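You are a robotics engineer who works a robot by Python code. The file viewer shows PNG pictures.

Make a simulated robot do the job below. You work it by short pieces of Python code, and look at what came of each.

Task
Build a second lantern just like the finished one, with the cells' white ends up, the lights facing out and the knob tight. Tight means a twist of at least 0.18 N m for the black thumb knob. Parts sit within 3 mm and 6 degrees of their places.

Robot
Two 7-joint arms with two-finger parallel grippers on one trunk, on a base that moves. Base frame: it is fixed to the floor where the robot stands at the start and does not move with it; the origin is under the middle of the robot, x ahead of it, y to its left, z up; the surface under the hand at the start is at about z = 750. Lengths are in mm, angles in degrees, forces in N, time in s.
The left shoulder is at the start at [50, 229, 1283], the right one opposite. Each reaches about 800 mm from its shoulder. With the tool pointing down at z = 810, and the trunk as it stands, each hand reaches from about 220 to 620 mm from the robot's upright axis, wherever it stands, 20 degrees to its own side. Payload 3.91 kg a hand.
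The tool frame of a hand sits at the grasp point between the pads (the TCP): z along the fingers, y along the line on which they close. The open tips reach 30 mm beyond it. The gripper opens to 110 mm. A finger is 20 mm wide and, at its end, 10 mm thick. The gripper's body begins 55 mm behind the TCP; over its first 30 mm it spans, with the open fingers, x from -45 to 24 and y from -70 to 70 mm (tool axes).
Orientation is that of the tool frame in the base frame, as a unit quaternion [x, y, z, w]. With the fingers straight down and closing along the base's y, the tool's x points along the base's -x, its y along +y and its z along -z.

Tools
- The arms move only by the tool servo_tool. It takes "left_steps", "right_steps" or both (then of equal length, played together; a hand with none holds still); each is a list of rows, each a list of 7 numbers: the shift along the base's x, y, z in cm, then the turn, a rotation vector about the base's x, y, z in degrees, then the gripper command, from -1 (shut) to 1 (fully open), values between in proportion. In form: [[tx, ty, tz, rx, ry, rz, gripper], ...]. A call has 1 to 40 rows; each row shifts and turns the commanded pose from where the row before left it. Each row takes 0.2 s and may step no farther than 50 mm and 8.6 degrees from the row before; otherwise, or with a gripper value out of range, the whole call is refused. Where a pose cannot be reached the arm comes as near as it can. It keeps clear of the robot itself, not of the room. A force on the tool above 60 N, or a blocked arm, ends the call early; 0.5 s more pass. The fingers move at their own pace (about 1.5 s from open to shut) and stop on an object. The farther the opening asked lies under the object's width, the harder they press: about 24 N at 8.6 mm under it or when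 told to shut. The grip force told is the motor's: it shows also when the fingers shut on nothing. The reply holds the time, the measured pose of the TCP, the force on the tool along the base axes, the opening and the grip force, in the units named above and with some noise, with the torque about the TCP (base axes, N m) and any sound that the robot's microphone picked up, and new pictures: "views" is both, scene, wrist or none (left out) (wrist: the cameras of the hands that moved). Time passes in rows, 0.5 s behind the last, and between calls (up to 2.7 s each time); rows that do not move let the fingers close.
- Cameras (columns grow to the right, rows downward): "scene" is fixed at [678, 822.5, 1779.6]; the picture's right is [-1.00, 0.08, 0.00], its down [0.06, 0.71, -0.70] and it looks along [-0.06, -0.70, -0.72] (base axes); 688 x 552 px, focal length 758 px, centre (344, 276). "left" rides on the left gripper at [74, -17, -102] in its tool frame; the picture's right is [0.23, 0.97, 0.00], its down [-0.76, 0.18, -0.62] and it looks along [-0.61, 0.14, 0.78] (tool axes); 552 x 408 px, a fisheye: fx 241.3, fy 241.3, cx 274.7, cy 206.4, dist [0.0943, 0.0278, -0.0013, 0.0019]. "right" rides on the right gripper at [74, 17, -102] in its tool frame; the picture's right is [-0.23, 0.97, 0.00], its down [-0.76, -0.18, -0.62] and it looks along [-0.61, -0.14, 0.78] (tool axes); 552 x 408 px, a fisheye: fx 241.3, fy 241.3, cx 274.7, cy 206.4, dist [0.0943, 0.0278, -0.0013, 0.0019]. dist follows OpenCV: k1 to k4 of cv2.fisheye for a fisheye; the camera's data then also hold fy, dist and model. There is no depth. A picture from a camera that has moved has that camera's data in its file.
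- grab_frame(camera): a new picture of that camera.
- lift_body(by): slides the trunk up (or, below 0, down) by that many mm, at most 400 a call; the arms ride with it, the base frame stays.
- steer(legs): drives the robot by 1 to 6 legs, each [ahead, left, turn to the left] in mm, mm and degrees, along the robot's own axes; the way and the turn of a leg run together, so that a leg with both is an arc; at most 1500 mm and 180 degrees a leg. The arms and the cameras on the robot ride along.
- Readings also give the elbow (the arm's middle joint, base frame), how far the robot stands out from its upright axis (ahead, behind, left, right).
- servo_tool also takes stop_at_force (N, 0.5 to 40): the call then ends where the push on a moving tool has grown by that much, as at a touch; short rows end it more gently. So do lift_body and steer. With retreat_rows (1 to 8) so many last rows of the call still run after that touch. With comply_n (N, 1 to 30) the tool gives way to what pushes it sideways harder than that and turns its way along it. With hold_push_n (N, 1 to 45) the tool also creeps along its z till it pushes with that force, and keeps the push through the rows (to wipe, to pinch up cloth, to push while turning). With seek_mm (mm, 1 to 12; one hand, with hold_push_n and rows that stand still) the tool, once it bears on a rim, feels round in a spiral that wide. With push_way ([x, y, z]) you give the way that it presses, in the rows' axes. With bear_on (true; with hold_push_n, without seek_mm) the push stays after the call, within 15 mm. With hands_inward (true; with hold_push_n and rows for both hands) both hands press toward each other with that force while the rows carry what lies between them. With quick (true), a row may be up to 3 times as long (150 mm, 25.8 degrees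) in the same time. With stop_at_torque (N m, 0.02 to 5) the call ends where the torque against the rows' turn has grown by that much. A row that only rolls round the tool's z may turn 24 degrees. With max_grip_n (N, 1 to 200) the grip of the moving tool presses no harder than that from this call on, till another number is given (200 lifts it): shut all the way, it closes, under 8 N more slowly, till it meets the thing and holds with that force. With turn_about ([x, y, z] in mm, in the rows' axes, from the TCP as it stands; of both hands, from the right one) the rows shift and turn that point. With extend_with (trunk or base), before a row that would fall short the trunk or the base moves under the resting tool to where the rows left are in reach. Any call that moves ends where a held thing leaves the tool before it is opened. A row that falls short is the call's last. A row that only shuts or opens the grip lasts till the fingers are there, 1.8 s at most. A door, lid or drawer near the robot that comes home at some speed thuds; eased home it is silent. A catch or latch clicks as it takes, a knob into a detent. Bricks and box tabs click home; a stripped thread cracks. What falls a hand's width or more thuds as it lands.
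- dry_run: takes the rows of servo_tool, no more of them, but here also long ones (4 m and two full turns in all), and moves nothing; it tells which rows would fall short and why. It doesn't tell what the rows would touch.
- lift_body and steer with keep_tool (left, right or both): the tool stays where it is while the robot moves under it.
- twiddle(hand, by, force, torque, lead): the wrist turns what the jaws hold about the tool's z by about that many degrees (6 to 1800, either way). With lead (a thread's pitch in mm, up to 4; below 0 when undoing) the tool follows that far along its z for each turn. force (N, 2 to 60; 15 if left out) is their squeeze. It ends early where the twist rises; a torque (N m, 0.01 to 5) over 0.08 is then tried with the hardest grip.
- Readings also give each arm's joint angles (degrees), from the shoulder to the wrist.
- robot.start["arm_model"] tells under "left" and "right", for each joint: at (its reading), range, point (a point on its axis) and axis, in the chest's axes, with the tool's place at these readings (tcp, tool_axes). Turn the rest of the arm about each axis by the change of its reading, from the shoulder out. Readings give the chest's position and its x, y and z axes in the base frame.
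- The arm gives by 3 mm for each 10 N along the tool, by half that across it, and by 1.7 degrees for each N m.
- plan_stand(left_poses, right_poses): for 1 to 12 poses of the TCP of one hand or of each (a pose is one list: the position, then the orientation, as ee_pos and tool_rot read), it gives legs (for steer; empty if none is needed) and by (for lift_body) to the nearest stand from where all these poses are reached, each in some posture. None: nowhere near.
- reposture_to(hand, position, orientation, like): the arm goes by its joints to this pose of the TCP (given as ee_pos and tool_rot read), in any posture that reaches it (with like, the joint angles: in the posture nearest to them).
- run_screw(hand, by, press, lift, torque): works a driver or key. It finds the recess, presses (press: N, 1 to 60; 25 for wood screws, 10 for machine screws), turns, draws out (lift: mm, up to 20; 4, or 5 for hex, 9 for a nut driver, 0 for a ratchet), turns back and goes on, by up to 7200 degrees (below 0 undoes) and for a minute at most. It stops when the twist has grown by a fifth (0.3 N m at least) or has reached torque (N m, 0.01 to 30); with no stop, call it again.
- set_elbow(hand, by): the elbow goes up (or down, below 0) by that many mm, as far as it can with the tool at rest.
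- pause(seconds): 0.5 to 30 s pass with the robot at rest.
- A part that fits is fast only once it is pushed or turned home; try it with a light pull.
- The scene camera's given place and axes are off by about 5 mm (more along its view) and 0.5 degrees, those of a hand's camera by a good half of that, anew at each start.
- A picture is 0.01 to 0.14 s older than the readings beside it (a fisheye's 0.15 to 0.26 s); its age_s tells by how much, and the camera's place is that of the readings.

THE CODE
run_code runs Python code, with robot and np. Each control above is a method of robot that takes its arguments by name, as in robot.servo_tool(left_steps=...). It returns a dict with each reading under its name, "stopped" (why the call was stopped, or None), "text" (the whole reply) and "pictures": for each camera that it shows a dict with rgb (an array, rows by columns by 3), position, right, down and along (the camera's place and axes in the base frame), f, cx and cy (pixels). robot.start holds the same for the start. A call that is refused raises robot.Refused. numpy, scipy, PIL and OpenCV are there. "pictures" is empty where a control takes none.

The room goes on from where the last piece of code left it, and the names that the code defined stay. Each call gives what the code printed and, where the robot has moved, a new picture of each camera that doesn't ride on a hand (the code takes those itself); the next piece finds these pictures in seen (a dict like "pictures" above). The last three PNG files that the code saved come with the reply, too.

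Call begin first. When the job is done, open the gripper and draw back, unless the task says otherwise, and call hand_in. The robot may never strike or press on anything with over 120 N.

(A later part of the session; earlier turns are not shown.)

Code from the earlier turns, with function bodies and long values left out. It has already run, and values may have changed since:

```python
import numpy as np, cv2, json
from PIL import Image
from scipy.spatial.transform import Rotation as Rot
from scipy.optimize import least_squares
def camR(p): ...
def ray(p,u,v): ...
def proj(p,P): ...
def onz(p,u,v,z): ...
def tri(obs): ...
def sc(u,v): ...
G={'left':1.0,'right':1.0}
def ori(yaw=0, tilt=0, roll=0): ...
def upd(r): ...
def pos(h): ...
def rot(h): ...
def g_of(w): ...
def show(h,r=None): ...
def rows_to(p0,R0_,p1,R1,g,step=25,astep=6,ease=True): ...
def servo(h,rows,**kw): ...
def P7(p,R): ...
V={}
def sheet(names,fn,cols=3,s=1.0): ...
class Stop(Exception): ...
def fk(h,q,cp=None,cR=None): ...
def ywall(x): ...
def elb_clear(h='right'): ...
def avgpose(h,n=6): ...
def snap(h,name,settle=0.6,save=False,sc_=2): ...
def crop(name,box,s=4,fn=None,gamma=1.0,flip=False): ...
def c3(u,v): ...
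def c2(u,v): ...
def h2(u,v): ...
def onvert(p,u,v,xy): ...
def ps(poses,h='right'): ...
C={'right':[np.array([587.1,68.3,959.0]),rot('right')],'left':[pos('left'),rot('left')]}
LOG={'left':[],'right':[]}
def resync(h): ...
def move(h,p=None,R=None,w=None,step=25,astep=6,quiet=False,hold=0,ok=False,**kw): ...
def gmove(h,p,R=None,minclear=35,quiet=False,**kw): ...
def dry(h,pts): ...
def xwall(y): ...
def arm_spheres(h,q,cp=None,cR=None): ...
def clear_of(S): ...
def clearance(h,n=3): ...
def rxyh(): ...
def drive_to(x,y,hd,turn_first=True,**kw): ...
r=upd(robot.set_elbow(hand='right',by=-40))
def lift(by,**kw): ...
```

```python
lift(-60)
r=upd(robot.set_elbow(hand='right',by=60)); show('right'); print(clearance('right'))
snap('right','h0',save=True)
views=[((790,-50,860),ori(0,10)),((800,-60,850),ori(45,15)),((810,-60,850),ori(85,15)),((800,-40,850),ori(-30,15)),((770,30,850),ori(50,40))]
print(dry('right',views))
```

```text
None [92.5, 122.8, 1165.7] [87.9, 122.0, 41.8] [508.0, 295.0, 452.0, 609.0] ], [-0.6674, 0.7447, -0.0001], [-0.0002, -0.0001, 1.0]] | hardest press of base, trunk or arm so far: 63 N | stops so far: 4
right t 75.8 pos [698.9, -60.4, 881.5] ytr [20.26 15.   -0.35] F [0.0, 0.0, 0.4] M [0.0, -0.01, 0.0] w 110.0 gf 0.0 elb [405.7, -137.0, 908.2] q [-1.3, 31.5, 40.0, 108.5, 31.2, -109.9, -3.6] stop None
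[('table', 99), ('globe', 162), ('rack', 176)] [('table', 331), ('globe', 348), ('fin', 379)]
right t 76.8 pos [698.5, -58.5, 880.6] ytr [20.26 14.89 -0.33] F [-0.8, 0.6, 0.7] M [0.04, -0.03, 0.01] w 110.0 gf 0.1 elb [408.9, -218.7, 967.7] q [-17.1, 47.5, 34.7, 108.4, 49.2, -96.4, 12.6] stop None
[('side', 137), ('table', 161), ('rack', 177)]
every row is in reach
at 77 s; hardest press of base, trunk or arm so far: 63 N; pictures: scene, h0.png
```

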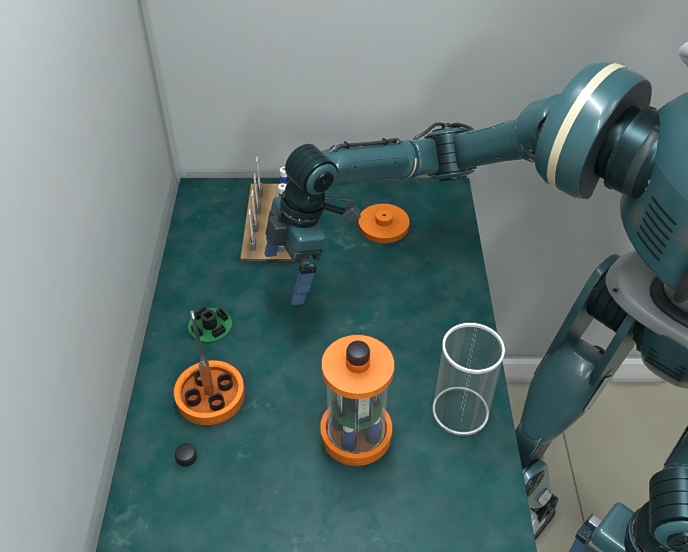

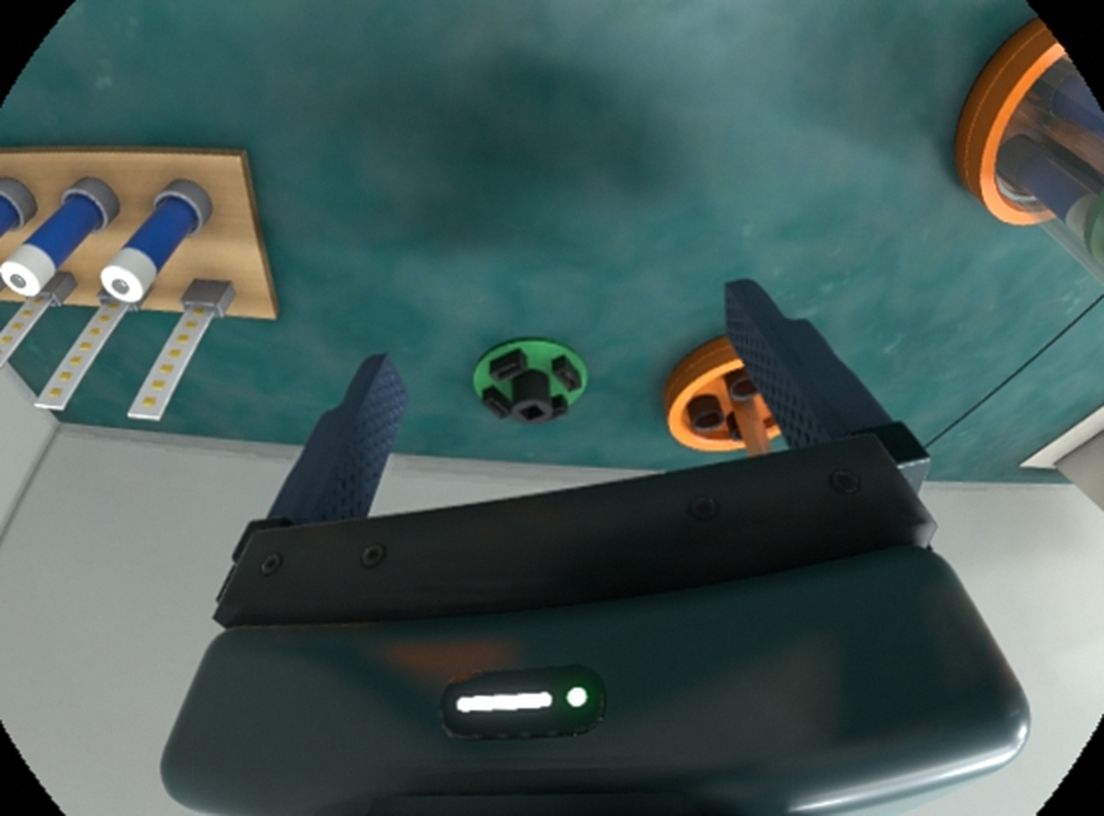

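```python
def boxpts(x0,x1,y0,y1,z0,z1,d=6):
    xs=np.linspace(x0,x1,max(2,int((x1-x0)/d)+1));ys=np.linspace(y0,y1,max(2,int((y1-y0)/d)+1));zs=np.linspace(z0,z1,max(2,int((z1-z0)/d)+1))
    g=np.stack(np.meshgrid(xs,ys,zs),-1).reshape(-1,3)
    m=(g[:,0]==x0)|(g[:,0]==x1)|(g[:,1]==y0)|(g[:,1]==y1)|(g[:,2]==z0)|(g[:,2]==z1); return g[m]
def handpts(w,fingers=True):
    P=[]
    if fingers:
        for s in(1,-1):
            a=boxpts(-10,10,w/2,w/2+10,5,30,3); b=boxpts(-10,10,w/2,w/2+15,-55,5,4)
            P+= [a*[1,s,1],b*[1,s,1]]
    P.append(boxpts(-45,24,-70,70,-85,-55,5)); P.append(boxpts(-48,36,-66,66,-135,-85,6))
    th=np.linspace(0,2*np.pi,40,endpoint=False)
    for z in np.arange(-240,-134,8): P.append(np.c_[52*np.cos(th),52*np.sin(th),np.full(40,z)])
    P.append(boxpts(55,105,-8,42,-135,-85,6)); P.append(boxpts(40,95,-5,35,-175,-135,8))
    return np.vstack(P)
OBS={'globe':(432,157,50,932),'fin':(602,184,58,938),'finknob':(602,184,17,970),'rod':(826,101,4,964),'post':(826,101,9,854),'base':(826,101,58,780),'hub':(831,-48,42,787),'lid':(505,-278,52,785),'knob':(868,213,16,768)}
for i in range(4):
    OBS[f'cell{i}']=(708-3.7*i,-225-53*i,11,830); OBS[f'strip{i}']=(760-3.7*i,-229-53*i,9,856)
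def hand_clear(p,R,w=110,skip=(),n=3,fingers=True):
    Pn=R.apply(handpts(w,fingers))+p; o=clear_of(np.c_[Pn,np.zeros(len(Pn))])
    return [(k,round(float(v),1)) for k,v in sorted(o.items(),key=lambda t:t[1]) if k not in skip][:n]
def path_clear(pts,w=None,skip=(),h='right'):
    w=(G[h]+1)*55 if w is None else w
    p0,R0_=C[h]; res=[]
    for p,R in pts:
        p=np.asarray(p,float); rv=(R*R0_.inv()).as_rotvec(); n=int(max(2,np.linalg.norm(p-p0)/12,np.degrees(np.linalg.norm(rv))/5))
        b=min((hand_clear(p0+(p-p0)*f,Rot.from_rotvec(rv*f)*R0_,w,skip,1)[0] for f in np.linspace(0,1,n+1)[1:]),key=lambda t:t[1]); res.append(b); p0,R0_=p,R
    return res
views=[((700,-250,910),ori(0,0)),((680,-270,910),ori(0,30)),((700,-250,910),ori(-45,10)),((720,-250,905),ori(-90,10)),((720,-250,905),ori(-90,35)),((720,-200,920),ori(-125,5)),((730,-230,920),ori(0,-15)),((720,-220,915),ori(45,0)),((730,-180,920),ori(85,0))]
print(path_clear([((700,-100,915),ori(0,0))]+views)); print(dry('right',[((700,-100,915),ori(0,0))]+views))
```

```text
[('cell0', 73.7), ('strip1', 44.8), ('strip2', 45.1), ('strip0', 26.4), ('strip0', 19.0), ('strip0', 23.2), ('strip0', 28.7), ('strip0', 30.8), ('strip1', 28.4), ('strip0', 30.6)]
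every row is in reach
at 77 s; hardest press of base, trunk or arm so far: 63 N; pictures: scene
```

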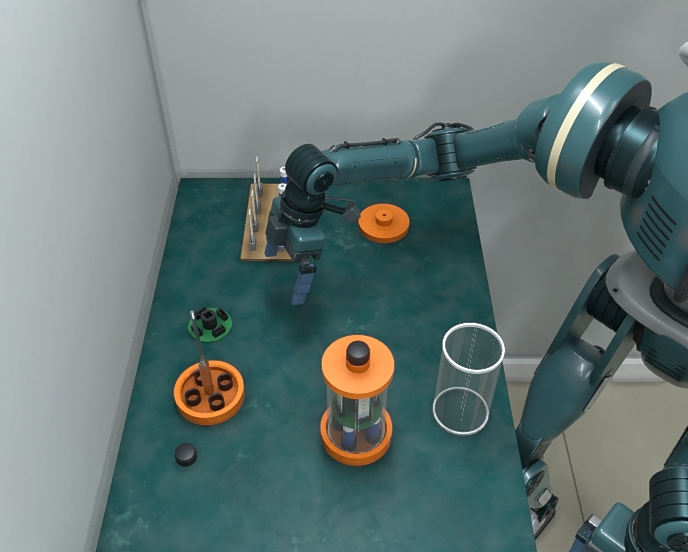

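```python
_snap=snap
def snap(h,name,**kw):
    p=_snap(h,name,**kw); p['cpos']=C[h][0].copy(); p['cq']=C[h][1].as_quat(); p['seg']=SEG[h]; return p
SEG={'left':0,'right':0}
def resync(h):
    C[h]=[pos(h),rot(h)]; LOG[h].clear(); SEG[h]+=1
C['right'][0]=np.array([698.7,-59.5,881.1])
gmove('right',(700,-100,920),ori(0,0))
gmove('right',(700,-200,920),ori(0,0)); snap('right','k00',save=True)
```

```text
right t 79.7 pos [700.3, -100.0, 922.1] ytr [ 0.11 -0.11  0.23] F [-0.6, 1.4, 0.3] M [0.0, 0.01, 0.03] w 110.0 gf 0.1 elb [448.0, -247.0, 1045.3] q [-22.2, 64.5, 36.8, 97.6, 67.9, -104.4, 33.8] stop None
   elbow clear 116 err [0.3  0.   2.1  0.23 0.11 0.11] clr [('side', 110), ('back', 196), ('lid', 202)]
right t 81.8 pos [701.4, -198.9, 923.5] ytr [ 0.12 -0.23  0.46] F [0.4, -0.2, 0.6] M [0.02, 0.02, -0.01] w 110.0 gf 0.1 elb [416.0, -271.7, 1053.1] q [-37.5, 61.5, 55.2, 89.4, 67.4, -102.8, 17.6] stop None
   elbow clear 89 err [1.4  1.1  3.5  0.46 0.23 0.11] clr [('side', 85), ('back', 191), ('lid', 214)]
at 82 s; hardest press of base, trunk or arm so far: 63 N; pictures: scene, k00.png
```

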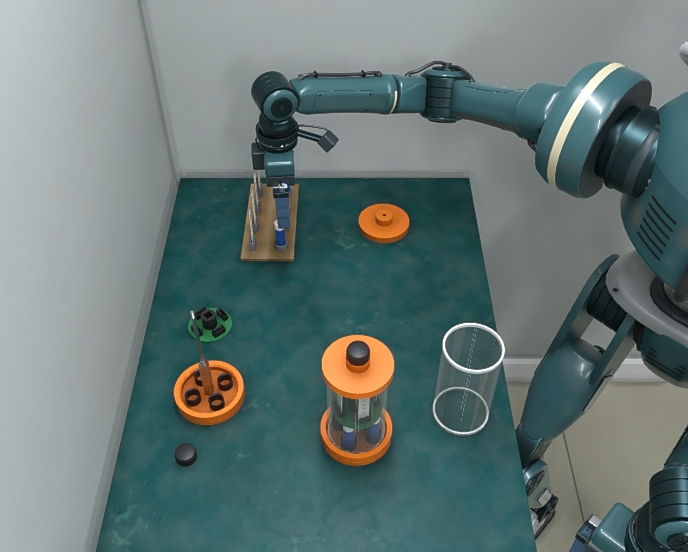

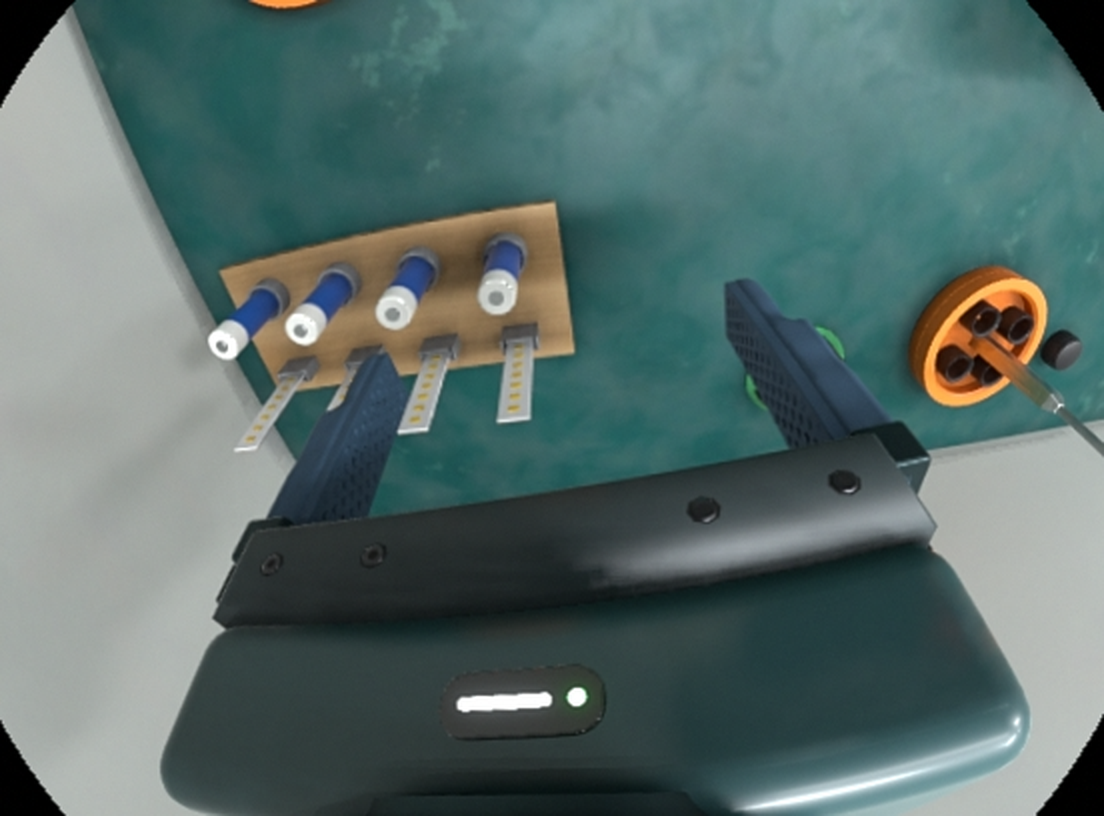

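```python
h0=V['h0'];k=V['k00']
X=tri([(h0,*h2(144,417)),(k,*h2(513,420))]); print('strip0 top',X)
print('cell0',tri([(h0,*h2(121,284)),(k,*h2(497,298))]))
print('cell1',tri([(h0,*h2(18,279)),(k,*h2(394,314))]))
top=X[0][2]
for i in range(4): OBS[f'strip{i}']=(X[0][0]-3.7*i,X[0][1]-53*i,9,top+1)
views=[((700,-250,910),ori(0,0)),((690,-260,905),ori(0,30)),((700,-250,912),ori(-45,10)),((720,-260,910),ori(-90,10)),((720,-260,910),ori(-90,35))]
pc=path_clear(views); print(pc)
if min(v for _,v in pc)>14:
    for i,(p,R) in enumerate(views):
        gmove('right',p,R); snap('right',f'k{i+1:02d}')
    sheet([f'k{i:02d}' for i in range(6)],'a.png',cols=3)
```

```text
strip0 top (array([ 768.85, -234.63,  842.35]), [array([-0.5, -0.6]), array([0.5, 0.6])])
cell0 (array([ 715.01, -229.45,  815.93]), [array([-0.1, -0.1]), array([0. , 0.1])])
cell1 (array([ 709.61, -280.79,  817.21]), [array([0.1, 0.1]), array([-0.1, -0.1])])
[('cell2', 50.3), ('cell2', 44.0), ('strip0', 43.1), ('strip0', 35.8), ('strip0', 38.3)]
right t 83.7 pos [700.5, -250.9, 912.6] ytr [ 0.   -0.11  0.34] F [0.0, -0.3, 0.3] M [0.04, 0.01, 0.0] w 110.0 gf 0.1 elb [405.0, -275.5, 1051.1] q [-39.4, 59.7, 59.5, 82.6, 65.0, -101.6, 8.2] stop None
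   elbow clear 85 err [ 0.5  -0.9   2.6   0.34  0.11  0.  ] clr [('side', 81), ('back', 188), ('lid', 212)]
right t 86.6 pos [690.6, -260.5, 908.1] ytr [ 0.09 29.91  0.09] F [0.0, -0.2, -0.1] M [-0.01, 0.0, -0.04] w 110.0 gf 0.1 elb [306.7, -268.1, 987.4] q [-41.5, 37.9, 68.7, 103.5, 53.6, -78.9, 4.5] stop None
   elbow clear 85 err [ 0.6  -0.5   3.1   0.08  0.09  0.14] clr [('side', 83), ('table', 179), ('lid', 186)]
right t 90.9 pos [700.9, -249.3, 914.7] ytr [-45.2    9.97  -0.07] F [0.3, 0.6, 0.6] M [0.0, 0.02, 0.05] w 110.0 gf 0.0 elb [396.5, -257.7, 1005.3] q [-30.1, 52.5, 58.9, 91.8, 48.2, -104.2, 52.5] stop None
   elbow clear 102 err [ 0.9   0.7   2.7  -0.03  0.07 -0.21] clr [('side', 97), ('lid', 174), ('table', 201)]
right t 94.2 pos [717.6, -257.6, 913.9] ytr [-85.94  10.15   0.05] F [0.7, -0.5, 0.4] M [-0.01, 0.0, 0.0] w 110.0 gf 0.1 elb [423.5, -256.0, 1031.0] q [-26.6, 59.2, 52.2, 82.2, 48.3, -106.1, 92.4] stop None
   err [-0.58  1.49  3.72] [-0.14 -0.06 -0.03]
time_s: 94.2
left_ee_pos: [346.1, 531.8, 954.6]
left_tool_rot: [-0.358, 0.934, -0.001, 0.0]
left_ft_force: [-0.5, -0.2, 0.5]
left_moment: [0.0, -0.01, 0.0]
left_grip_width: 110.1
left_grasp_force: 0.0
left_joint angles: [69.1, 33.1, -66.6, 99.9, -105.6, 103.9, -118.7]
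left_elbow: [62.4, 612.0, 1076.9]
right_ee_pos: [717.6, -257.6, 913.9]
right_tool_rot: [0.679, 0.729, -0.06, 0.065]
right_ft_force: [0.7, -0.5, 0.4]
right_moment: [-0.01, 0.0, 0.0]
right_grip_width: 110.0
right_grasp_force: 0.1
right_joint angles: [-26.6, 59.2, 52.2, 82.2, 48.3, -106.1, 92.4]
right_elbow: [423.5, -256.0, 1031.0]
right joints allow a turn about the tool's z of: [90.0, -270.0]
trunk travel left (down, up): [-385.0, 118.0]
robot x, y, heading: [87.9, 122.0, 41.8]
stands out: [508.0, 295.0, 452.0, 753.0]
chest position: [90.7, 121.7, 1165.1]
chest axes: [[0.7447, 0.6674, 0.0001], [-0.6674, 0.7447, 0.0], [0.0, 0.0, 1.0]]
hardest press of base, trunk or arm so far: 63 N
stops so far: 4
Traceback (most recent call last):
  File "code23", line 12, in <module>
    gmove('right',p,R); snap('right',f'k{i+1:02d}')
    ~~~~~^^^^^^^^^^^^^
  File "code14", line 31, in gmove
    move(h,p0+(p-p0)*f,Rot.from_rotvec(rv*f)*R0_,quiet=True,**kw)
    ~~~~^^^^^^^^^^^^^^^^^^^^^^^^^^^^^^^^^^^^^^^^^^^^^^^^^^^^^^^^^
  File "code14", line 21, in move
    if bad and not r['stopped'] and not ok: print(r['text']); raise Stop('fell short')
                                                              ^^^^^^^^^^^^^^^^^^^^^^^^
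Stop: fell short
at 94 s; hardest press of base, trunk or arm so far: 63 N; pictures: scene
```

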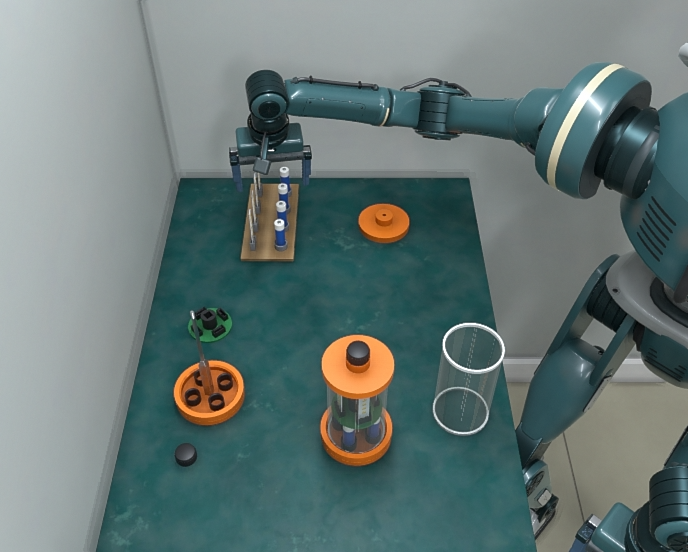

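```python
def rebase(h,last=12,verbose=True):
    L=np.array(LOG[h][-last:]); m=L.mean(0)
    if verbose: print('rebase',m,'sd',L.std(0),len(L))
    C[h][0]=C[h][0]+m[:3]; dR=Rot.from_rotvec(m[3:],degrees=True); C[h][1]=dR*C[h][1]
    for i in range(len(LOG[h])): LOG[h][i]=LOG[h][i]-m
    for v in V.values():
        if v.get('h')==h and v.get('seg')==SEG[h]: v['cpos']=v['cpos']+m[:3]; v['cq']=(dR*Rot.from_quat(v['cq'])).as_quat()
print(np.array(LOG['right']))
rebase('right')
views=[((720,-265,900),ori(-90,10)),((730,-270,895),ori(-90,35)),((725,-225,905),ori(-130,10)),((730,-290,890),ori(-60,20)),((740,-250,905),ori(0,-8)),((720,-240,905),ori(45,5)),((735,-200,910),ori(85,0))]
pc=path_clear(views); print(pc); print(dry('right',views))
```

```text
[[ 0.3   0.    2.1   0.23  0.11  0.11]
 [-0.5   0.31  3.7   0.34  0.11  0.11]
 [ 1.4   1.1   3.5   0.46  0.23  0.11]
 [ 0.5  -0.9   2.6   0.34  0.11  0.  ]
 [ 0.11  0.51  2.7   0.1   0.2   0.13]
 [ 0.6  -0.5   3.1   0.08  0.09  0.14]
 [ 0.58  0.78  3.02  0.   -0.03 -0.21]
 [-0.08 -0.48  2.79  0.18  0.17  0.18]
 [ 0.9   0.7   2.7  -0.03  0.07 -0.21]
 [ 0.7   0.2   3.9  -0.08  0.11  0.09]
 [-0.58  1.49  3.72 -0.14 -0.06 -0.03]]
rebase [0.36 0.29 3.08 0.13 0.1  0.04] sd [0.56 0.69 0.54 0.18 0.08 0.13] 11
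[('strip1', 28.8), ('strip1', 24.8), ('strip1', 26.3), ('strip1', 23.5), ('strip0', 15.6), ('strip1', 30.1), ('strip1', 31.8)]
every row is in reach
at 94 s; hardest press of base, trunk or arm so far: 63 N; pictures: scene
```

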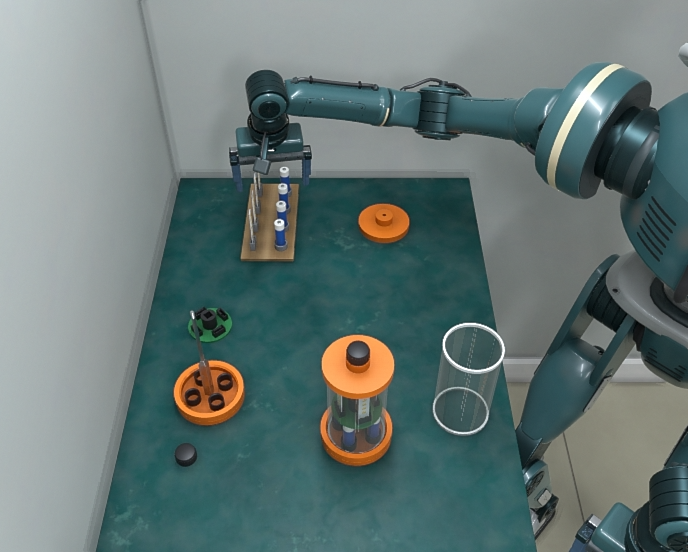

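```python
for i,(p,R) in enumerate(views):
    gmove('right',np.array(p)+[0,0,8],R); snap('right',f'k{i+4:02d}')
sheet([f'k{i:02d}' for i in range(11)],'a.png',cols=3)
```

```text
right t 94.7 pos [719.2, -264.6, 906.6] ytr [-90.1   10.06   0.17] F [0.6, 0.0, 0.0] M [0.02, 0.01, 0.02] w 110.0 gf 0.0 elb [426.0, -252.5, 1028.1] q [-25.4, 59.2, 51.4, 80.0, 47.6, -105.7, 95.2] stop None
   elbow clear 109 err [-0.8   0.4  -1.4  -0.06 -0.17 -0.07] clr [('side', 104), ('back', 171), ('lid', 187)]
right t 97.4 pos [729.3, -269.2, 903.1] ytr [-89.84  35.05   0.29] F [1.0, -0.7, -0.2] M [-0.01, 0.01, 0.0] w 110.0 gf 0.1 elb [443.7, -256.3, 1056.3] q [-28.3, 66.1, 34.7, 83.3, 35.4, -103.6, 107.5] stop None
   elbow clear 106 err [-0.7   0.8   0.1  -0.05 -0.24  0.33] clr [('side', 102), ('back', 166), ('strip0', 178)]
right t 101.0 pos [723.6, -224.3, 914.1] ytr [-130.04    9.9     0.33] F [0.9, -0.8, 0.0] M [0.03, -0.02, 0.02] w 110.0 gf 0.0 elb [453.6, -249.6, 1054.5] q [-23.1, 66.3, 41.9, 77.0, 58.3, -108.0, 141.8] stop None
   elbow clear 114 err [-1.4   0.7   1.1  -0.13 -0.31  0.02] clr [('side', 109), ('back', 147), ('strip0', 211)]
right t 106.4 pos [729.8, -290.4, 897.8] ytr [-60.14  20.27   0.16] F [0.2, -0.1, 0.2] M [0.02, -0.01, 0.03] w 110.0 gf 0.0 elb [397.4, -281.9, 1059.7] q [-44.4, 60.4, 55.7, 84.9, 49.4, -88.8, 72.2] stop None
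   elbow clear 78 err [-0.2  -0.4  -0.2  -0.16 -0.27 -0.08] clr [('side', 74), ('back', 194), ('strip0', 195)]
right t 112.6 pos [742.1, -249.2, 913.7] ytr [-0.11 -7.91  0.11] F [-0.8, 0.5, 0.5] M [-0.02, -0.02, 0.0] w 110.0 gf 0.1 elb [466.5, -261.5, 1116.0] q [-40.3, 76.9, 44.5, 62.4, 80.5, -96.2, 5.8] stop None
   elbow clear 103 err [ 2.1   0.8   0.7   0.11 -0.09 -0.12] clr [('side', 101), ('back', 121), ('strip0', 211)]
right t 116.7 pos [719.7, -239.4, 914.0] ytr [44.7   5.07  0.27] F [0.1, 0.0, 0.4] M [-0.02, 0.01, 0.05] w 110.0 gf 0.1 elb [412.3, -280.6, 1070.6] q [-45.5, 63.4, 59.6, 80.1, 73.1, -93.1, -35.2] stop None
   elbow clear 80 err [-0.3   0.6   1.    0.24  0.14 -0.28] clr [('side', 76), ('back', 178), ('strip0', 218)]
right t 120.9 pos [734.7, -200.9, 918.7] ytr [85.22  0.31  0.34] F [0.8, 0.7, 0.6] M [0.0, -0.03, 0.0] w 110.0 gf 0.1 elb [445.0, -270.6, 1103.9] q [-47.3, 72.2, 53.1, 79.5, 77.8, -92.2, -67.8] stop None
   elbow clear 92 err [-0.3  -0.9   0.7   0.34  0.31  0.22] clr [('side', 87), ('back', 155), ('strip0', 220)]
at 121 s; hardest press of base, trunk or arm so far: 63 N; pictures: scene, a.png
```

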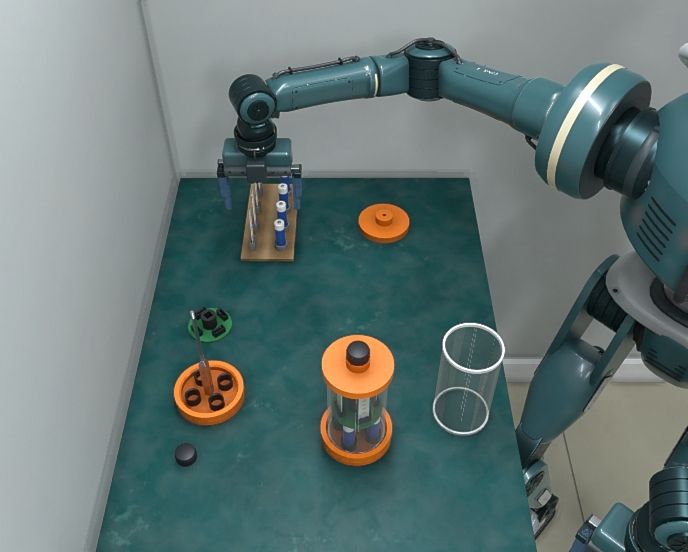

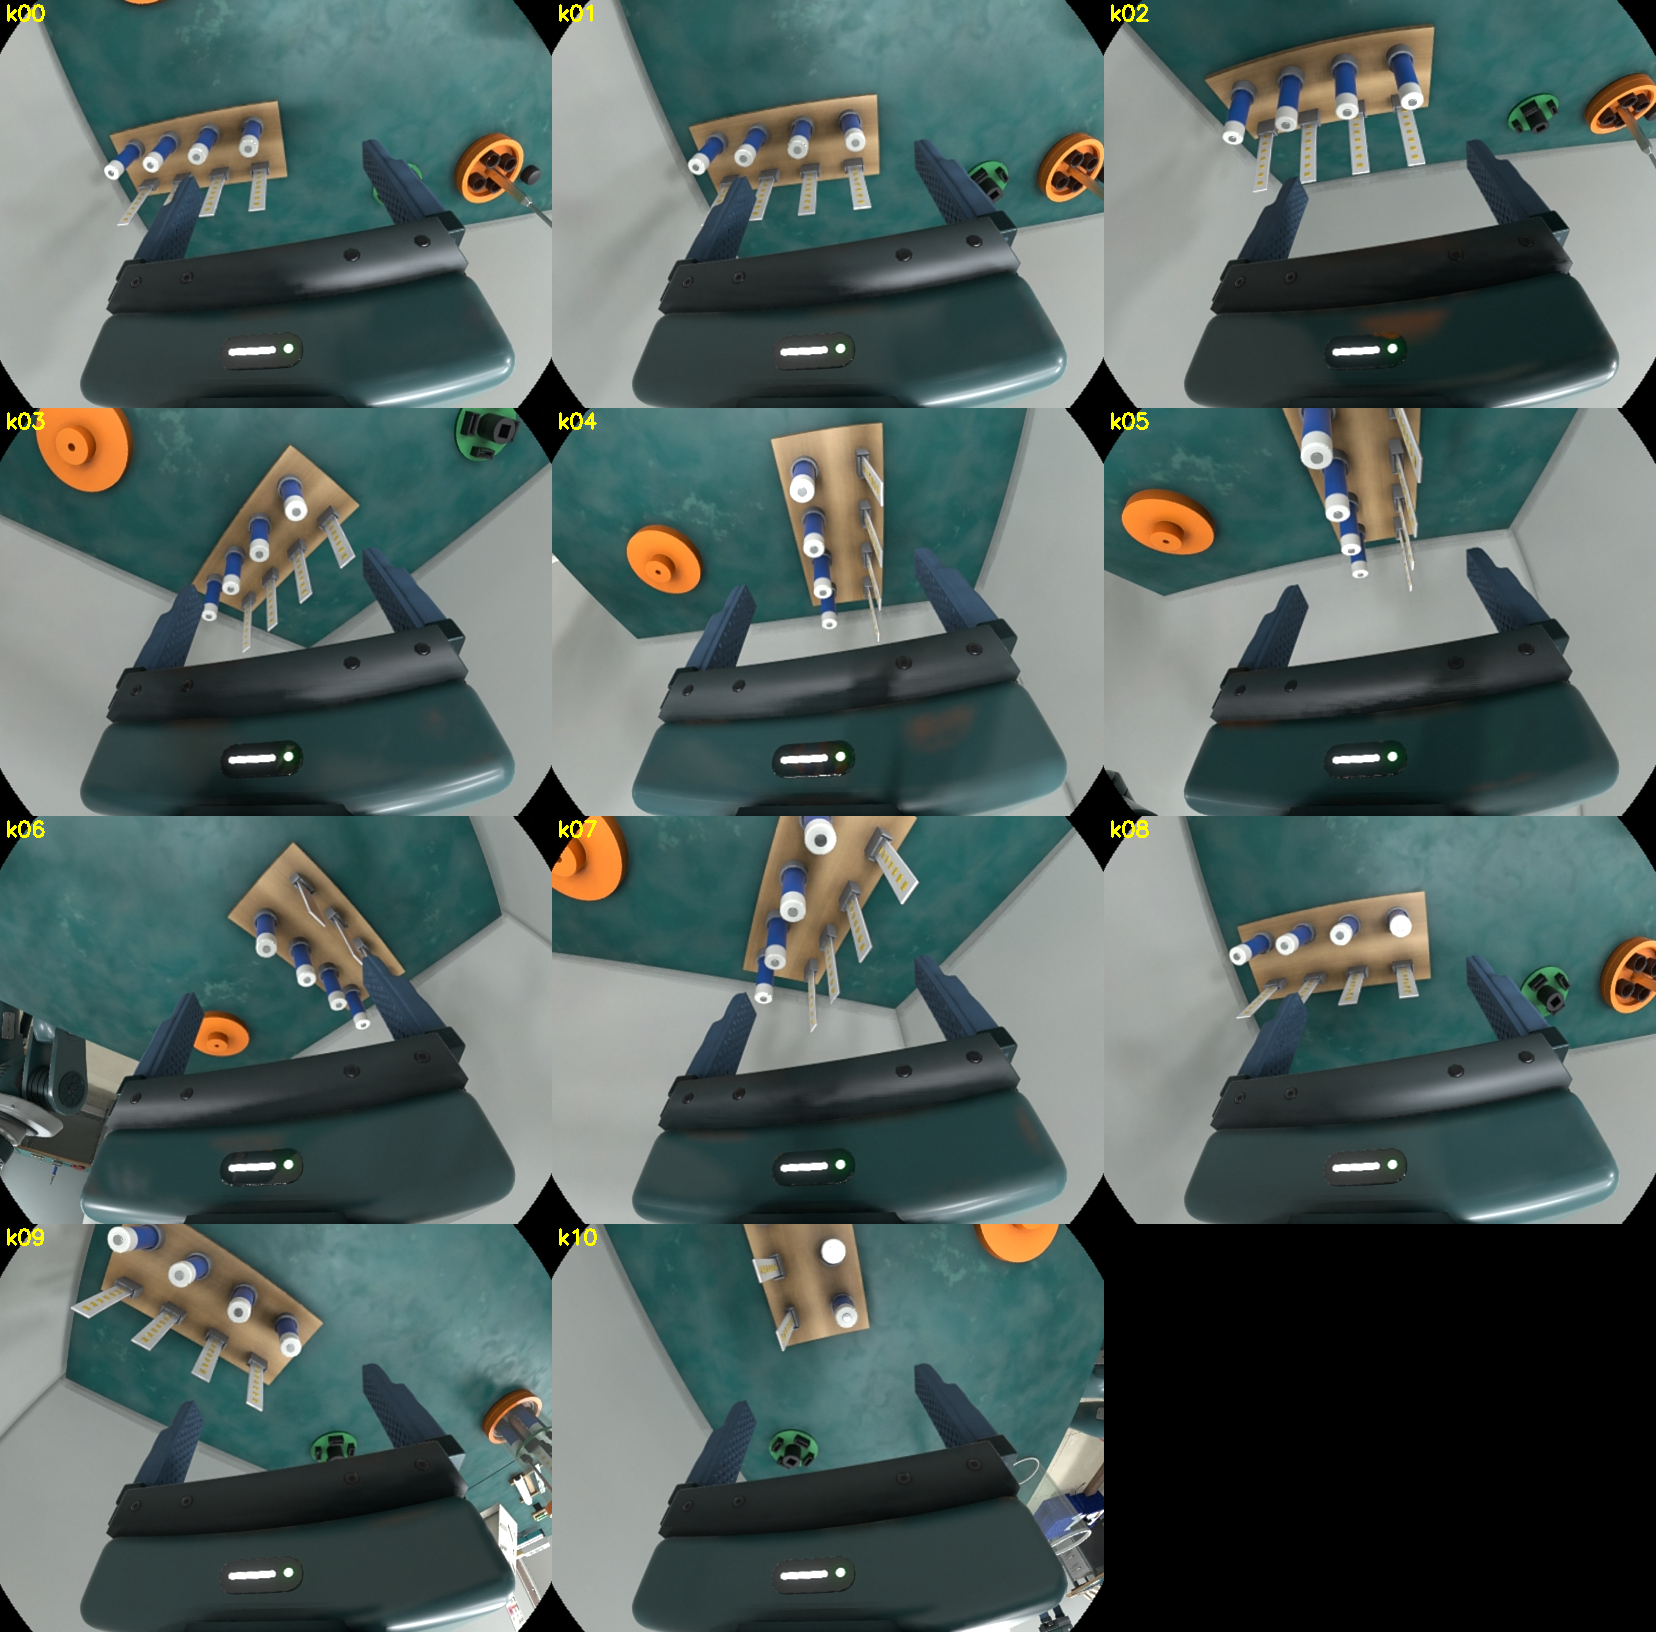

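```python
from scipy import ndimage as ndi
def up(name,s=4): 
    return cv2.resize(V[name]['rgb'],None,fx=s,fy=s,interpolation=cv2.INTER_CUBIC)
def dark_blob(p,X,rad_mm,search=7,ch=None):
    uv=proj(p,X); 
    if not(6<uv[0]<546 and 6<uv[1]<402): return None
    rp=rad_mm*241/np.linalg.norm(X-p['position'])
    g=p['rgb'].astype(float); g=g.min(2) if ch is None else g[...,ch]
    s=4; x0,y0=int(uv[0])-20,int(uv[1])-20
    gp=np.pad(g,25,mode='edge')[y0+25:y0+66,x0+25:x0+66]
    gu=cv2.resize(gp,None,fx=s,fy=s,interpolation=cv2.INTER_CUBIC)
    k=int(rp*s*1.5)*2+1
    cl=cv2.morphologyEx(gu,cv2.MORPH_CLOSE,cv2.getStructuringElement(cv2.MORPH_ELLIPSE,(k,k)))
    bh=(cl-gu)*(cl>0.75*np.percentile(gu,98))
    sm=ndi.gaussian_filter(bh,rp*s*0.5)
    yy,xx=np.mgrid[:gu.shape[0],:gu.shape[1]]; U=x0+(xx+.5)/s-.5; W=y0+(yy+.5)/s-.5
    sm[np.hypot(U-uv[0],W-uv[1])>search]=0
    i=np.unravel_index(sm.argmax(),sm.shape)
    if sm[i]<15: return None
    lab,n=ndi.label(bh>0.5*sm[i]); 
    if lab[i]==0: return None
    m=ndi.binary_fill_holes(lab==lab[i]); area=m.sum()/s/s
    if not(0.25<area/(np.pi*rp**2)<1.8): return None
    return np.array([U[m].mean(),W[m].mean()])
X0={f'cell{i}':np.array([714-5*i,-228-52*i,818.]) for i in range(4)}
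X0['lid']=np.array([505.3,-277.6,783.5])
names=[f'k{i:02d}' for i in range(11)]+['h0']
OB=[];tiles=[]
for n in names:
    row=[]
    for k_,X in X0.items():
        uv=dark_blob(V[n],X,3.5,ch=0 if k_=='lid' else None)
        t=np.zeros((120,120,3),np.uint8)
        q=proj(V[n],X)
        if 0<q[0]<552 and 0<q[1]<408:
            x0,y0=int(q[0])-15,int(q[1])-15
            t=cv2.resize(np.pad(V[n]['rgb'],((20,20),(20,20),(0,0)))[y0+20:y0+50,x0+20:x0+50],None,fx=4,fy=4,interpolation=cv2.INTER_CUBIC)
            if uv is not None:
                OB.append((n,k_,uv)); cv2.drawMarker(t,(int((uv[0]-x0+.5)*4),int((uv[1]-y0+.5)*4)),(255,0,0),0,8,1)
        row.append(t)
    tiles.append(np.vstack(row))
Image.fromarray(np.hstack(tiles)).save('a.png'); print(len(OB))
```

```text
44
at 121 s; hardest press of base, trunk or arm so far: 63 N; pictures: a.png
```

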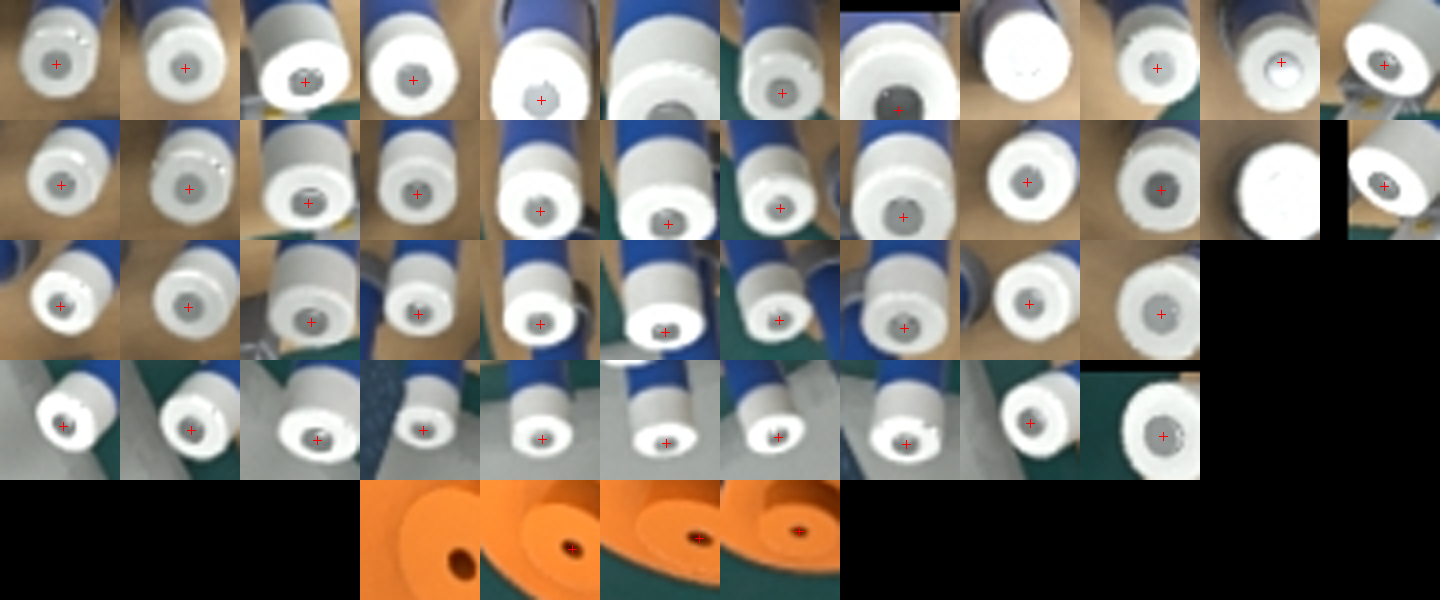

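```python
CN={'right':(np.array([74.,17,-102]),None),'left':(np.array([74.,-17,-102]),None)}
rs=[(Rot.from_quat(V[n]['tq']).inv()*Rot.from_matrix(camR(V[n]).T)) for n in V if V[n]['h']=='right']
RN=Rot.concatenate(rs).mean(); print(RN.as_matrix().T, np.array([(r*RN.inv()).as_rotvec(degrees=True) for r in rs]).std(0))
print(np.mean([Rot.from_quat(V[n]['tq']).inv().apply(V[n]['position']-V[n]['tp']) for n in V if V[n]['h']=='right'],0))
CAL={'right':np.zeros(6)}
def tool_est(v):
    R1=Rot.from_quat(v['tq']); R2=Rot.from_matrix(camR(v).T)*RN.inv(); R=Rot.concatenate([R1,R2]).mean()
    ps_=[v['tp'],v['position']-R.apply(CN['right'][0])]
    if 'cpos' in v and np.linalg.norm(v['cpos']-v['tp'])<4: ps_.append(v['cpos'])
    return np.mean(ps_,0),R
def cam_from(tp,R,cal=None,base=None):
    cal=CAL['right'] if cal is None else cal
    Rc=(R*Rot.from_rotvec(cal[3:6],degrees=True)*RN).as_matrix()
    return dict(position=tp+R.apply(CN['right'][0]+cal[:3]),right=Rc[:,0],down=Rc[:,1],along=Rc[:,2],f=241.3,fy=241.3,cx=274.7,cy=206.4,dist=np.array([0.0943,0.0278,-0.0013,0.0019]),model='fisheye')
def cam(n,d=None,cal=None):
    v=V[n]
    if 'te' not in v: v['te']=tool_est(v)
    tp,R=v['te']; d=v.get('d',np.zeros(6)) if d is None else d
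    c=cam_from(tp+d[:3],Rot.from_rotvec(d[3:],degrees=True)*R,cal); c['rgb']=v['rgb']; return c
for n in('ra0','ra1','ra2','b0','k03','k07'):
    X=np.array([507.,-277,783]); 
    uv=dark_blob(V[n],X,3.5,search=12,ch=0); print(n,uv)
    if uv is not None: OB.append((n,'lid',uv))
OB=[o for o in OB if not(o[0]=='k10' and o[1]=='cell0')]
def BA(OB,X0,sp=0.5,sr=0.08,spx=0.3,fitcal=True,extra=False):
    vs=sorted({o[0] for o in OB}); ks=sorted({o[1] for o in OB})
    by={n:([ks.index(o[1]) for o in OB if o[0]==n],np.array([o[2] for o in OB if o[0]==n])) for n in vs}
    def res(x,raw=False):
        cal=x[:6] if fitcal else CAL['right']; D=x[9:9+6*len(vs)].reshape(-1,6); X=x[9+6*len(vs):].reshape(-1,3); out=[]
        for i,n in enumerate(vs):
            c=cam(n,D[i],cal)
            if extra: c['cx']+=x[6];c['cy']+=x[7];c['f']+=x[8]
            out.append((proj(c,X[by[n][0]])-by[n][1]).ravel())
        e=np.concatenate(out)
        if raw: return e
        e=e/spx; e=np.sign(e)*np.sqrt(2*(np.sqrt(1+(e/1.5)**2)-1))*1.5
        return np.r_[e,(D[:,:3]/sp).ravel(),(D[:,3:]/sr).ravel(),x[:3]/3,x[3:6]/0.4,x[6:9]/2]
    x=np.r_[CAL['right'],np.zeros(3),np.zeros(6*len(vs)),np.concatenate([X0[k] for k in ks])]
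    s=least_squares(res,x); x=s.x
    sd=np.sqrt(np.diag(np.linalg.inv(s.jac.T@s.jac)))
    print('cal',x[:9],'sd',sd[:9],'rms px',res(x,True).std())
    return x[:6],dict(zip(vs,x[9:9+6*len(vs)].reshape(-1,6))),dict(zip(ks,x[9+6*len(vs):].reshape(-1,3)))
cal,D,X=BA(OB,X0)
for k_ in D: print(k_,D[k_])
for k_ in X: print(k_,X[k_])
```

```text
[[-0.23  0.97 -0.  ]
 [-0.76 -0.18 -0.62]
 [-0.61 -0.14  0.78]] [0.06 0.08 0.05]
[  73.77   16.77 -102.62]
ra0 [232.58 148.21]
ra1 [217.16 139.47]
ra2 [208.24 110.42]
b0 None
k03 [71.08 38.66]
k07 None
cal [ 4.36 -1.25 -4.64 -0.14 -0.11 -0.12  0.   -0.    0.  ] sd [0.6  0.48 0.91 0.12 0.13 0.1  2.   2.   2.  ] rms px 0.08065518718165555
h0 [ 0.32  0.2  -0.01  0.01 -0.01  0.03]
k00 [ 0.01  0.22 -0.23  0.02 -0.    0.  ]
k01 [-0.5  -0.36 -0.33 -0.01  0.02 -0.  ]
k02 [-0.27  0.16 -0.17  0.02  0.01 -0.02]
k03 [ 0.48 -0.14  0.54 -0.02 -0.01  0.  ]
k04 [-0.16  0.32 -0.02 -0.   -0.    0.01]
k05 [ 0.19  0.23 -0.15  0.01 -0.02 -0.01]
k06 [-0.08 -0.36 -0.17  0.    0.01  0.  ]
k07 [-0.25 -0.01  0.21 -0.01  0.01  0.01]
k08 [-0.16 -0.23  0.09 -0.01  0.01 -0.  ]
k09 [ 0.24  0.14  0.17  0.   -0.01  0.  ]
ra0 [ 0.28 -0.    0.11 -0.   -0.02  0.01]
ra1 [ 0.    0.19 -0.04  0.01  0.    0.  ]
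ra2 [-0.08 -0.35  0.   -0.02  0.01 -0.01]
cell0 [ 710.78 -229.09  821.65]
cell1 [ 706.09 -280.85  821.65]
cell2 [ 701.47 -332.73  821.69]
cell3 [ 696.89 -384.62  821.6 ]
lid [ 505.63 -281.29  777.61]
at 121 s; hardest press of base, trunk or arm so far: 63 N; pictures: none, as the robot has not moved
```

```python
CAL['right']=cal.copy()
for n in D: V[n]['d']=D[n]
XP=dict(X)
def gridcrop(n,box,s=6,fn='a.png',gamma=1.0,marks=None,lines=None,step=10,ret=False):
    im=V[n]['rgb'] if isinstance(n,str) else n['rgb']
    x0,y0,x1,y1=[int(b) for b in box]
    im=(255*(im/255.)**gamma).astype(np.uint8)
    im=np.pad(im,((200,200),(200,200),(0,0)))[y0+200:y1+200,x0+200:x1+200]
    im=np.ascontiguousarray(cv2.resize(im,None,fx=s,fy=s,interpolation=cv2.INTER_CUBIC))
    T=lambda uv:(np.asarray(uv)-[x0,y0]+.5)*s-.5
    if step:
        for x in range(-(-x0//step)*step,x1,step):
            u=int(T((x,y0))[0]); cv2.line(im,(u,0),(u,6),(255,255,0),1); cv2.putText(im,str(x),(u-12,18),0,0.38,(255,255,0),1)
        for y in range(-(-y0//step)*step,y1,step):
            v=int(T((x0,y))[1]); cv2.line(im,(0,v),(6,v),(255,255,0),1); cv2.putText(im,str(y),(8,v+4),0,0.38,(255,255,0),1)
    for m in (marks if marks is not None else []):
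        cv2.circle(im,tuple(int(round(a*16)) for a in T(m)),24,(255,0,0),-1,cv2.LINE_AA,4)
    for l in (lines or []):
        col=(255,0,255)
        if isinstance(l,tuple): l,col=l
        cv2.polylines(im,[np.round(T(l)*16).astype(np.int32)],False,col,1,cv2.LINE_AA,4)
    if ret: return im
    Image.fromarray(im).save(fn)
gridcrop('k02',(100,30,340,200),6,'a.png')
gridcrop('k07',(200,0,380,220),6,'b.png')
gridcrop('k05',(180,0,340,190),6,'c.png')
```

```text
at 121 s; hardest press of base, trunk or arm so far: 63 N; pictures: a.png, b.png, c.png
```

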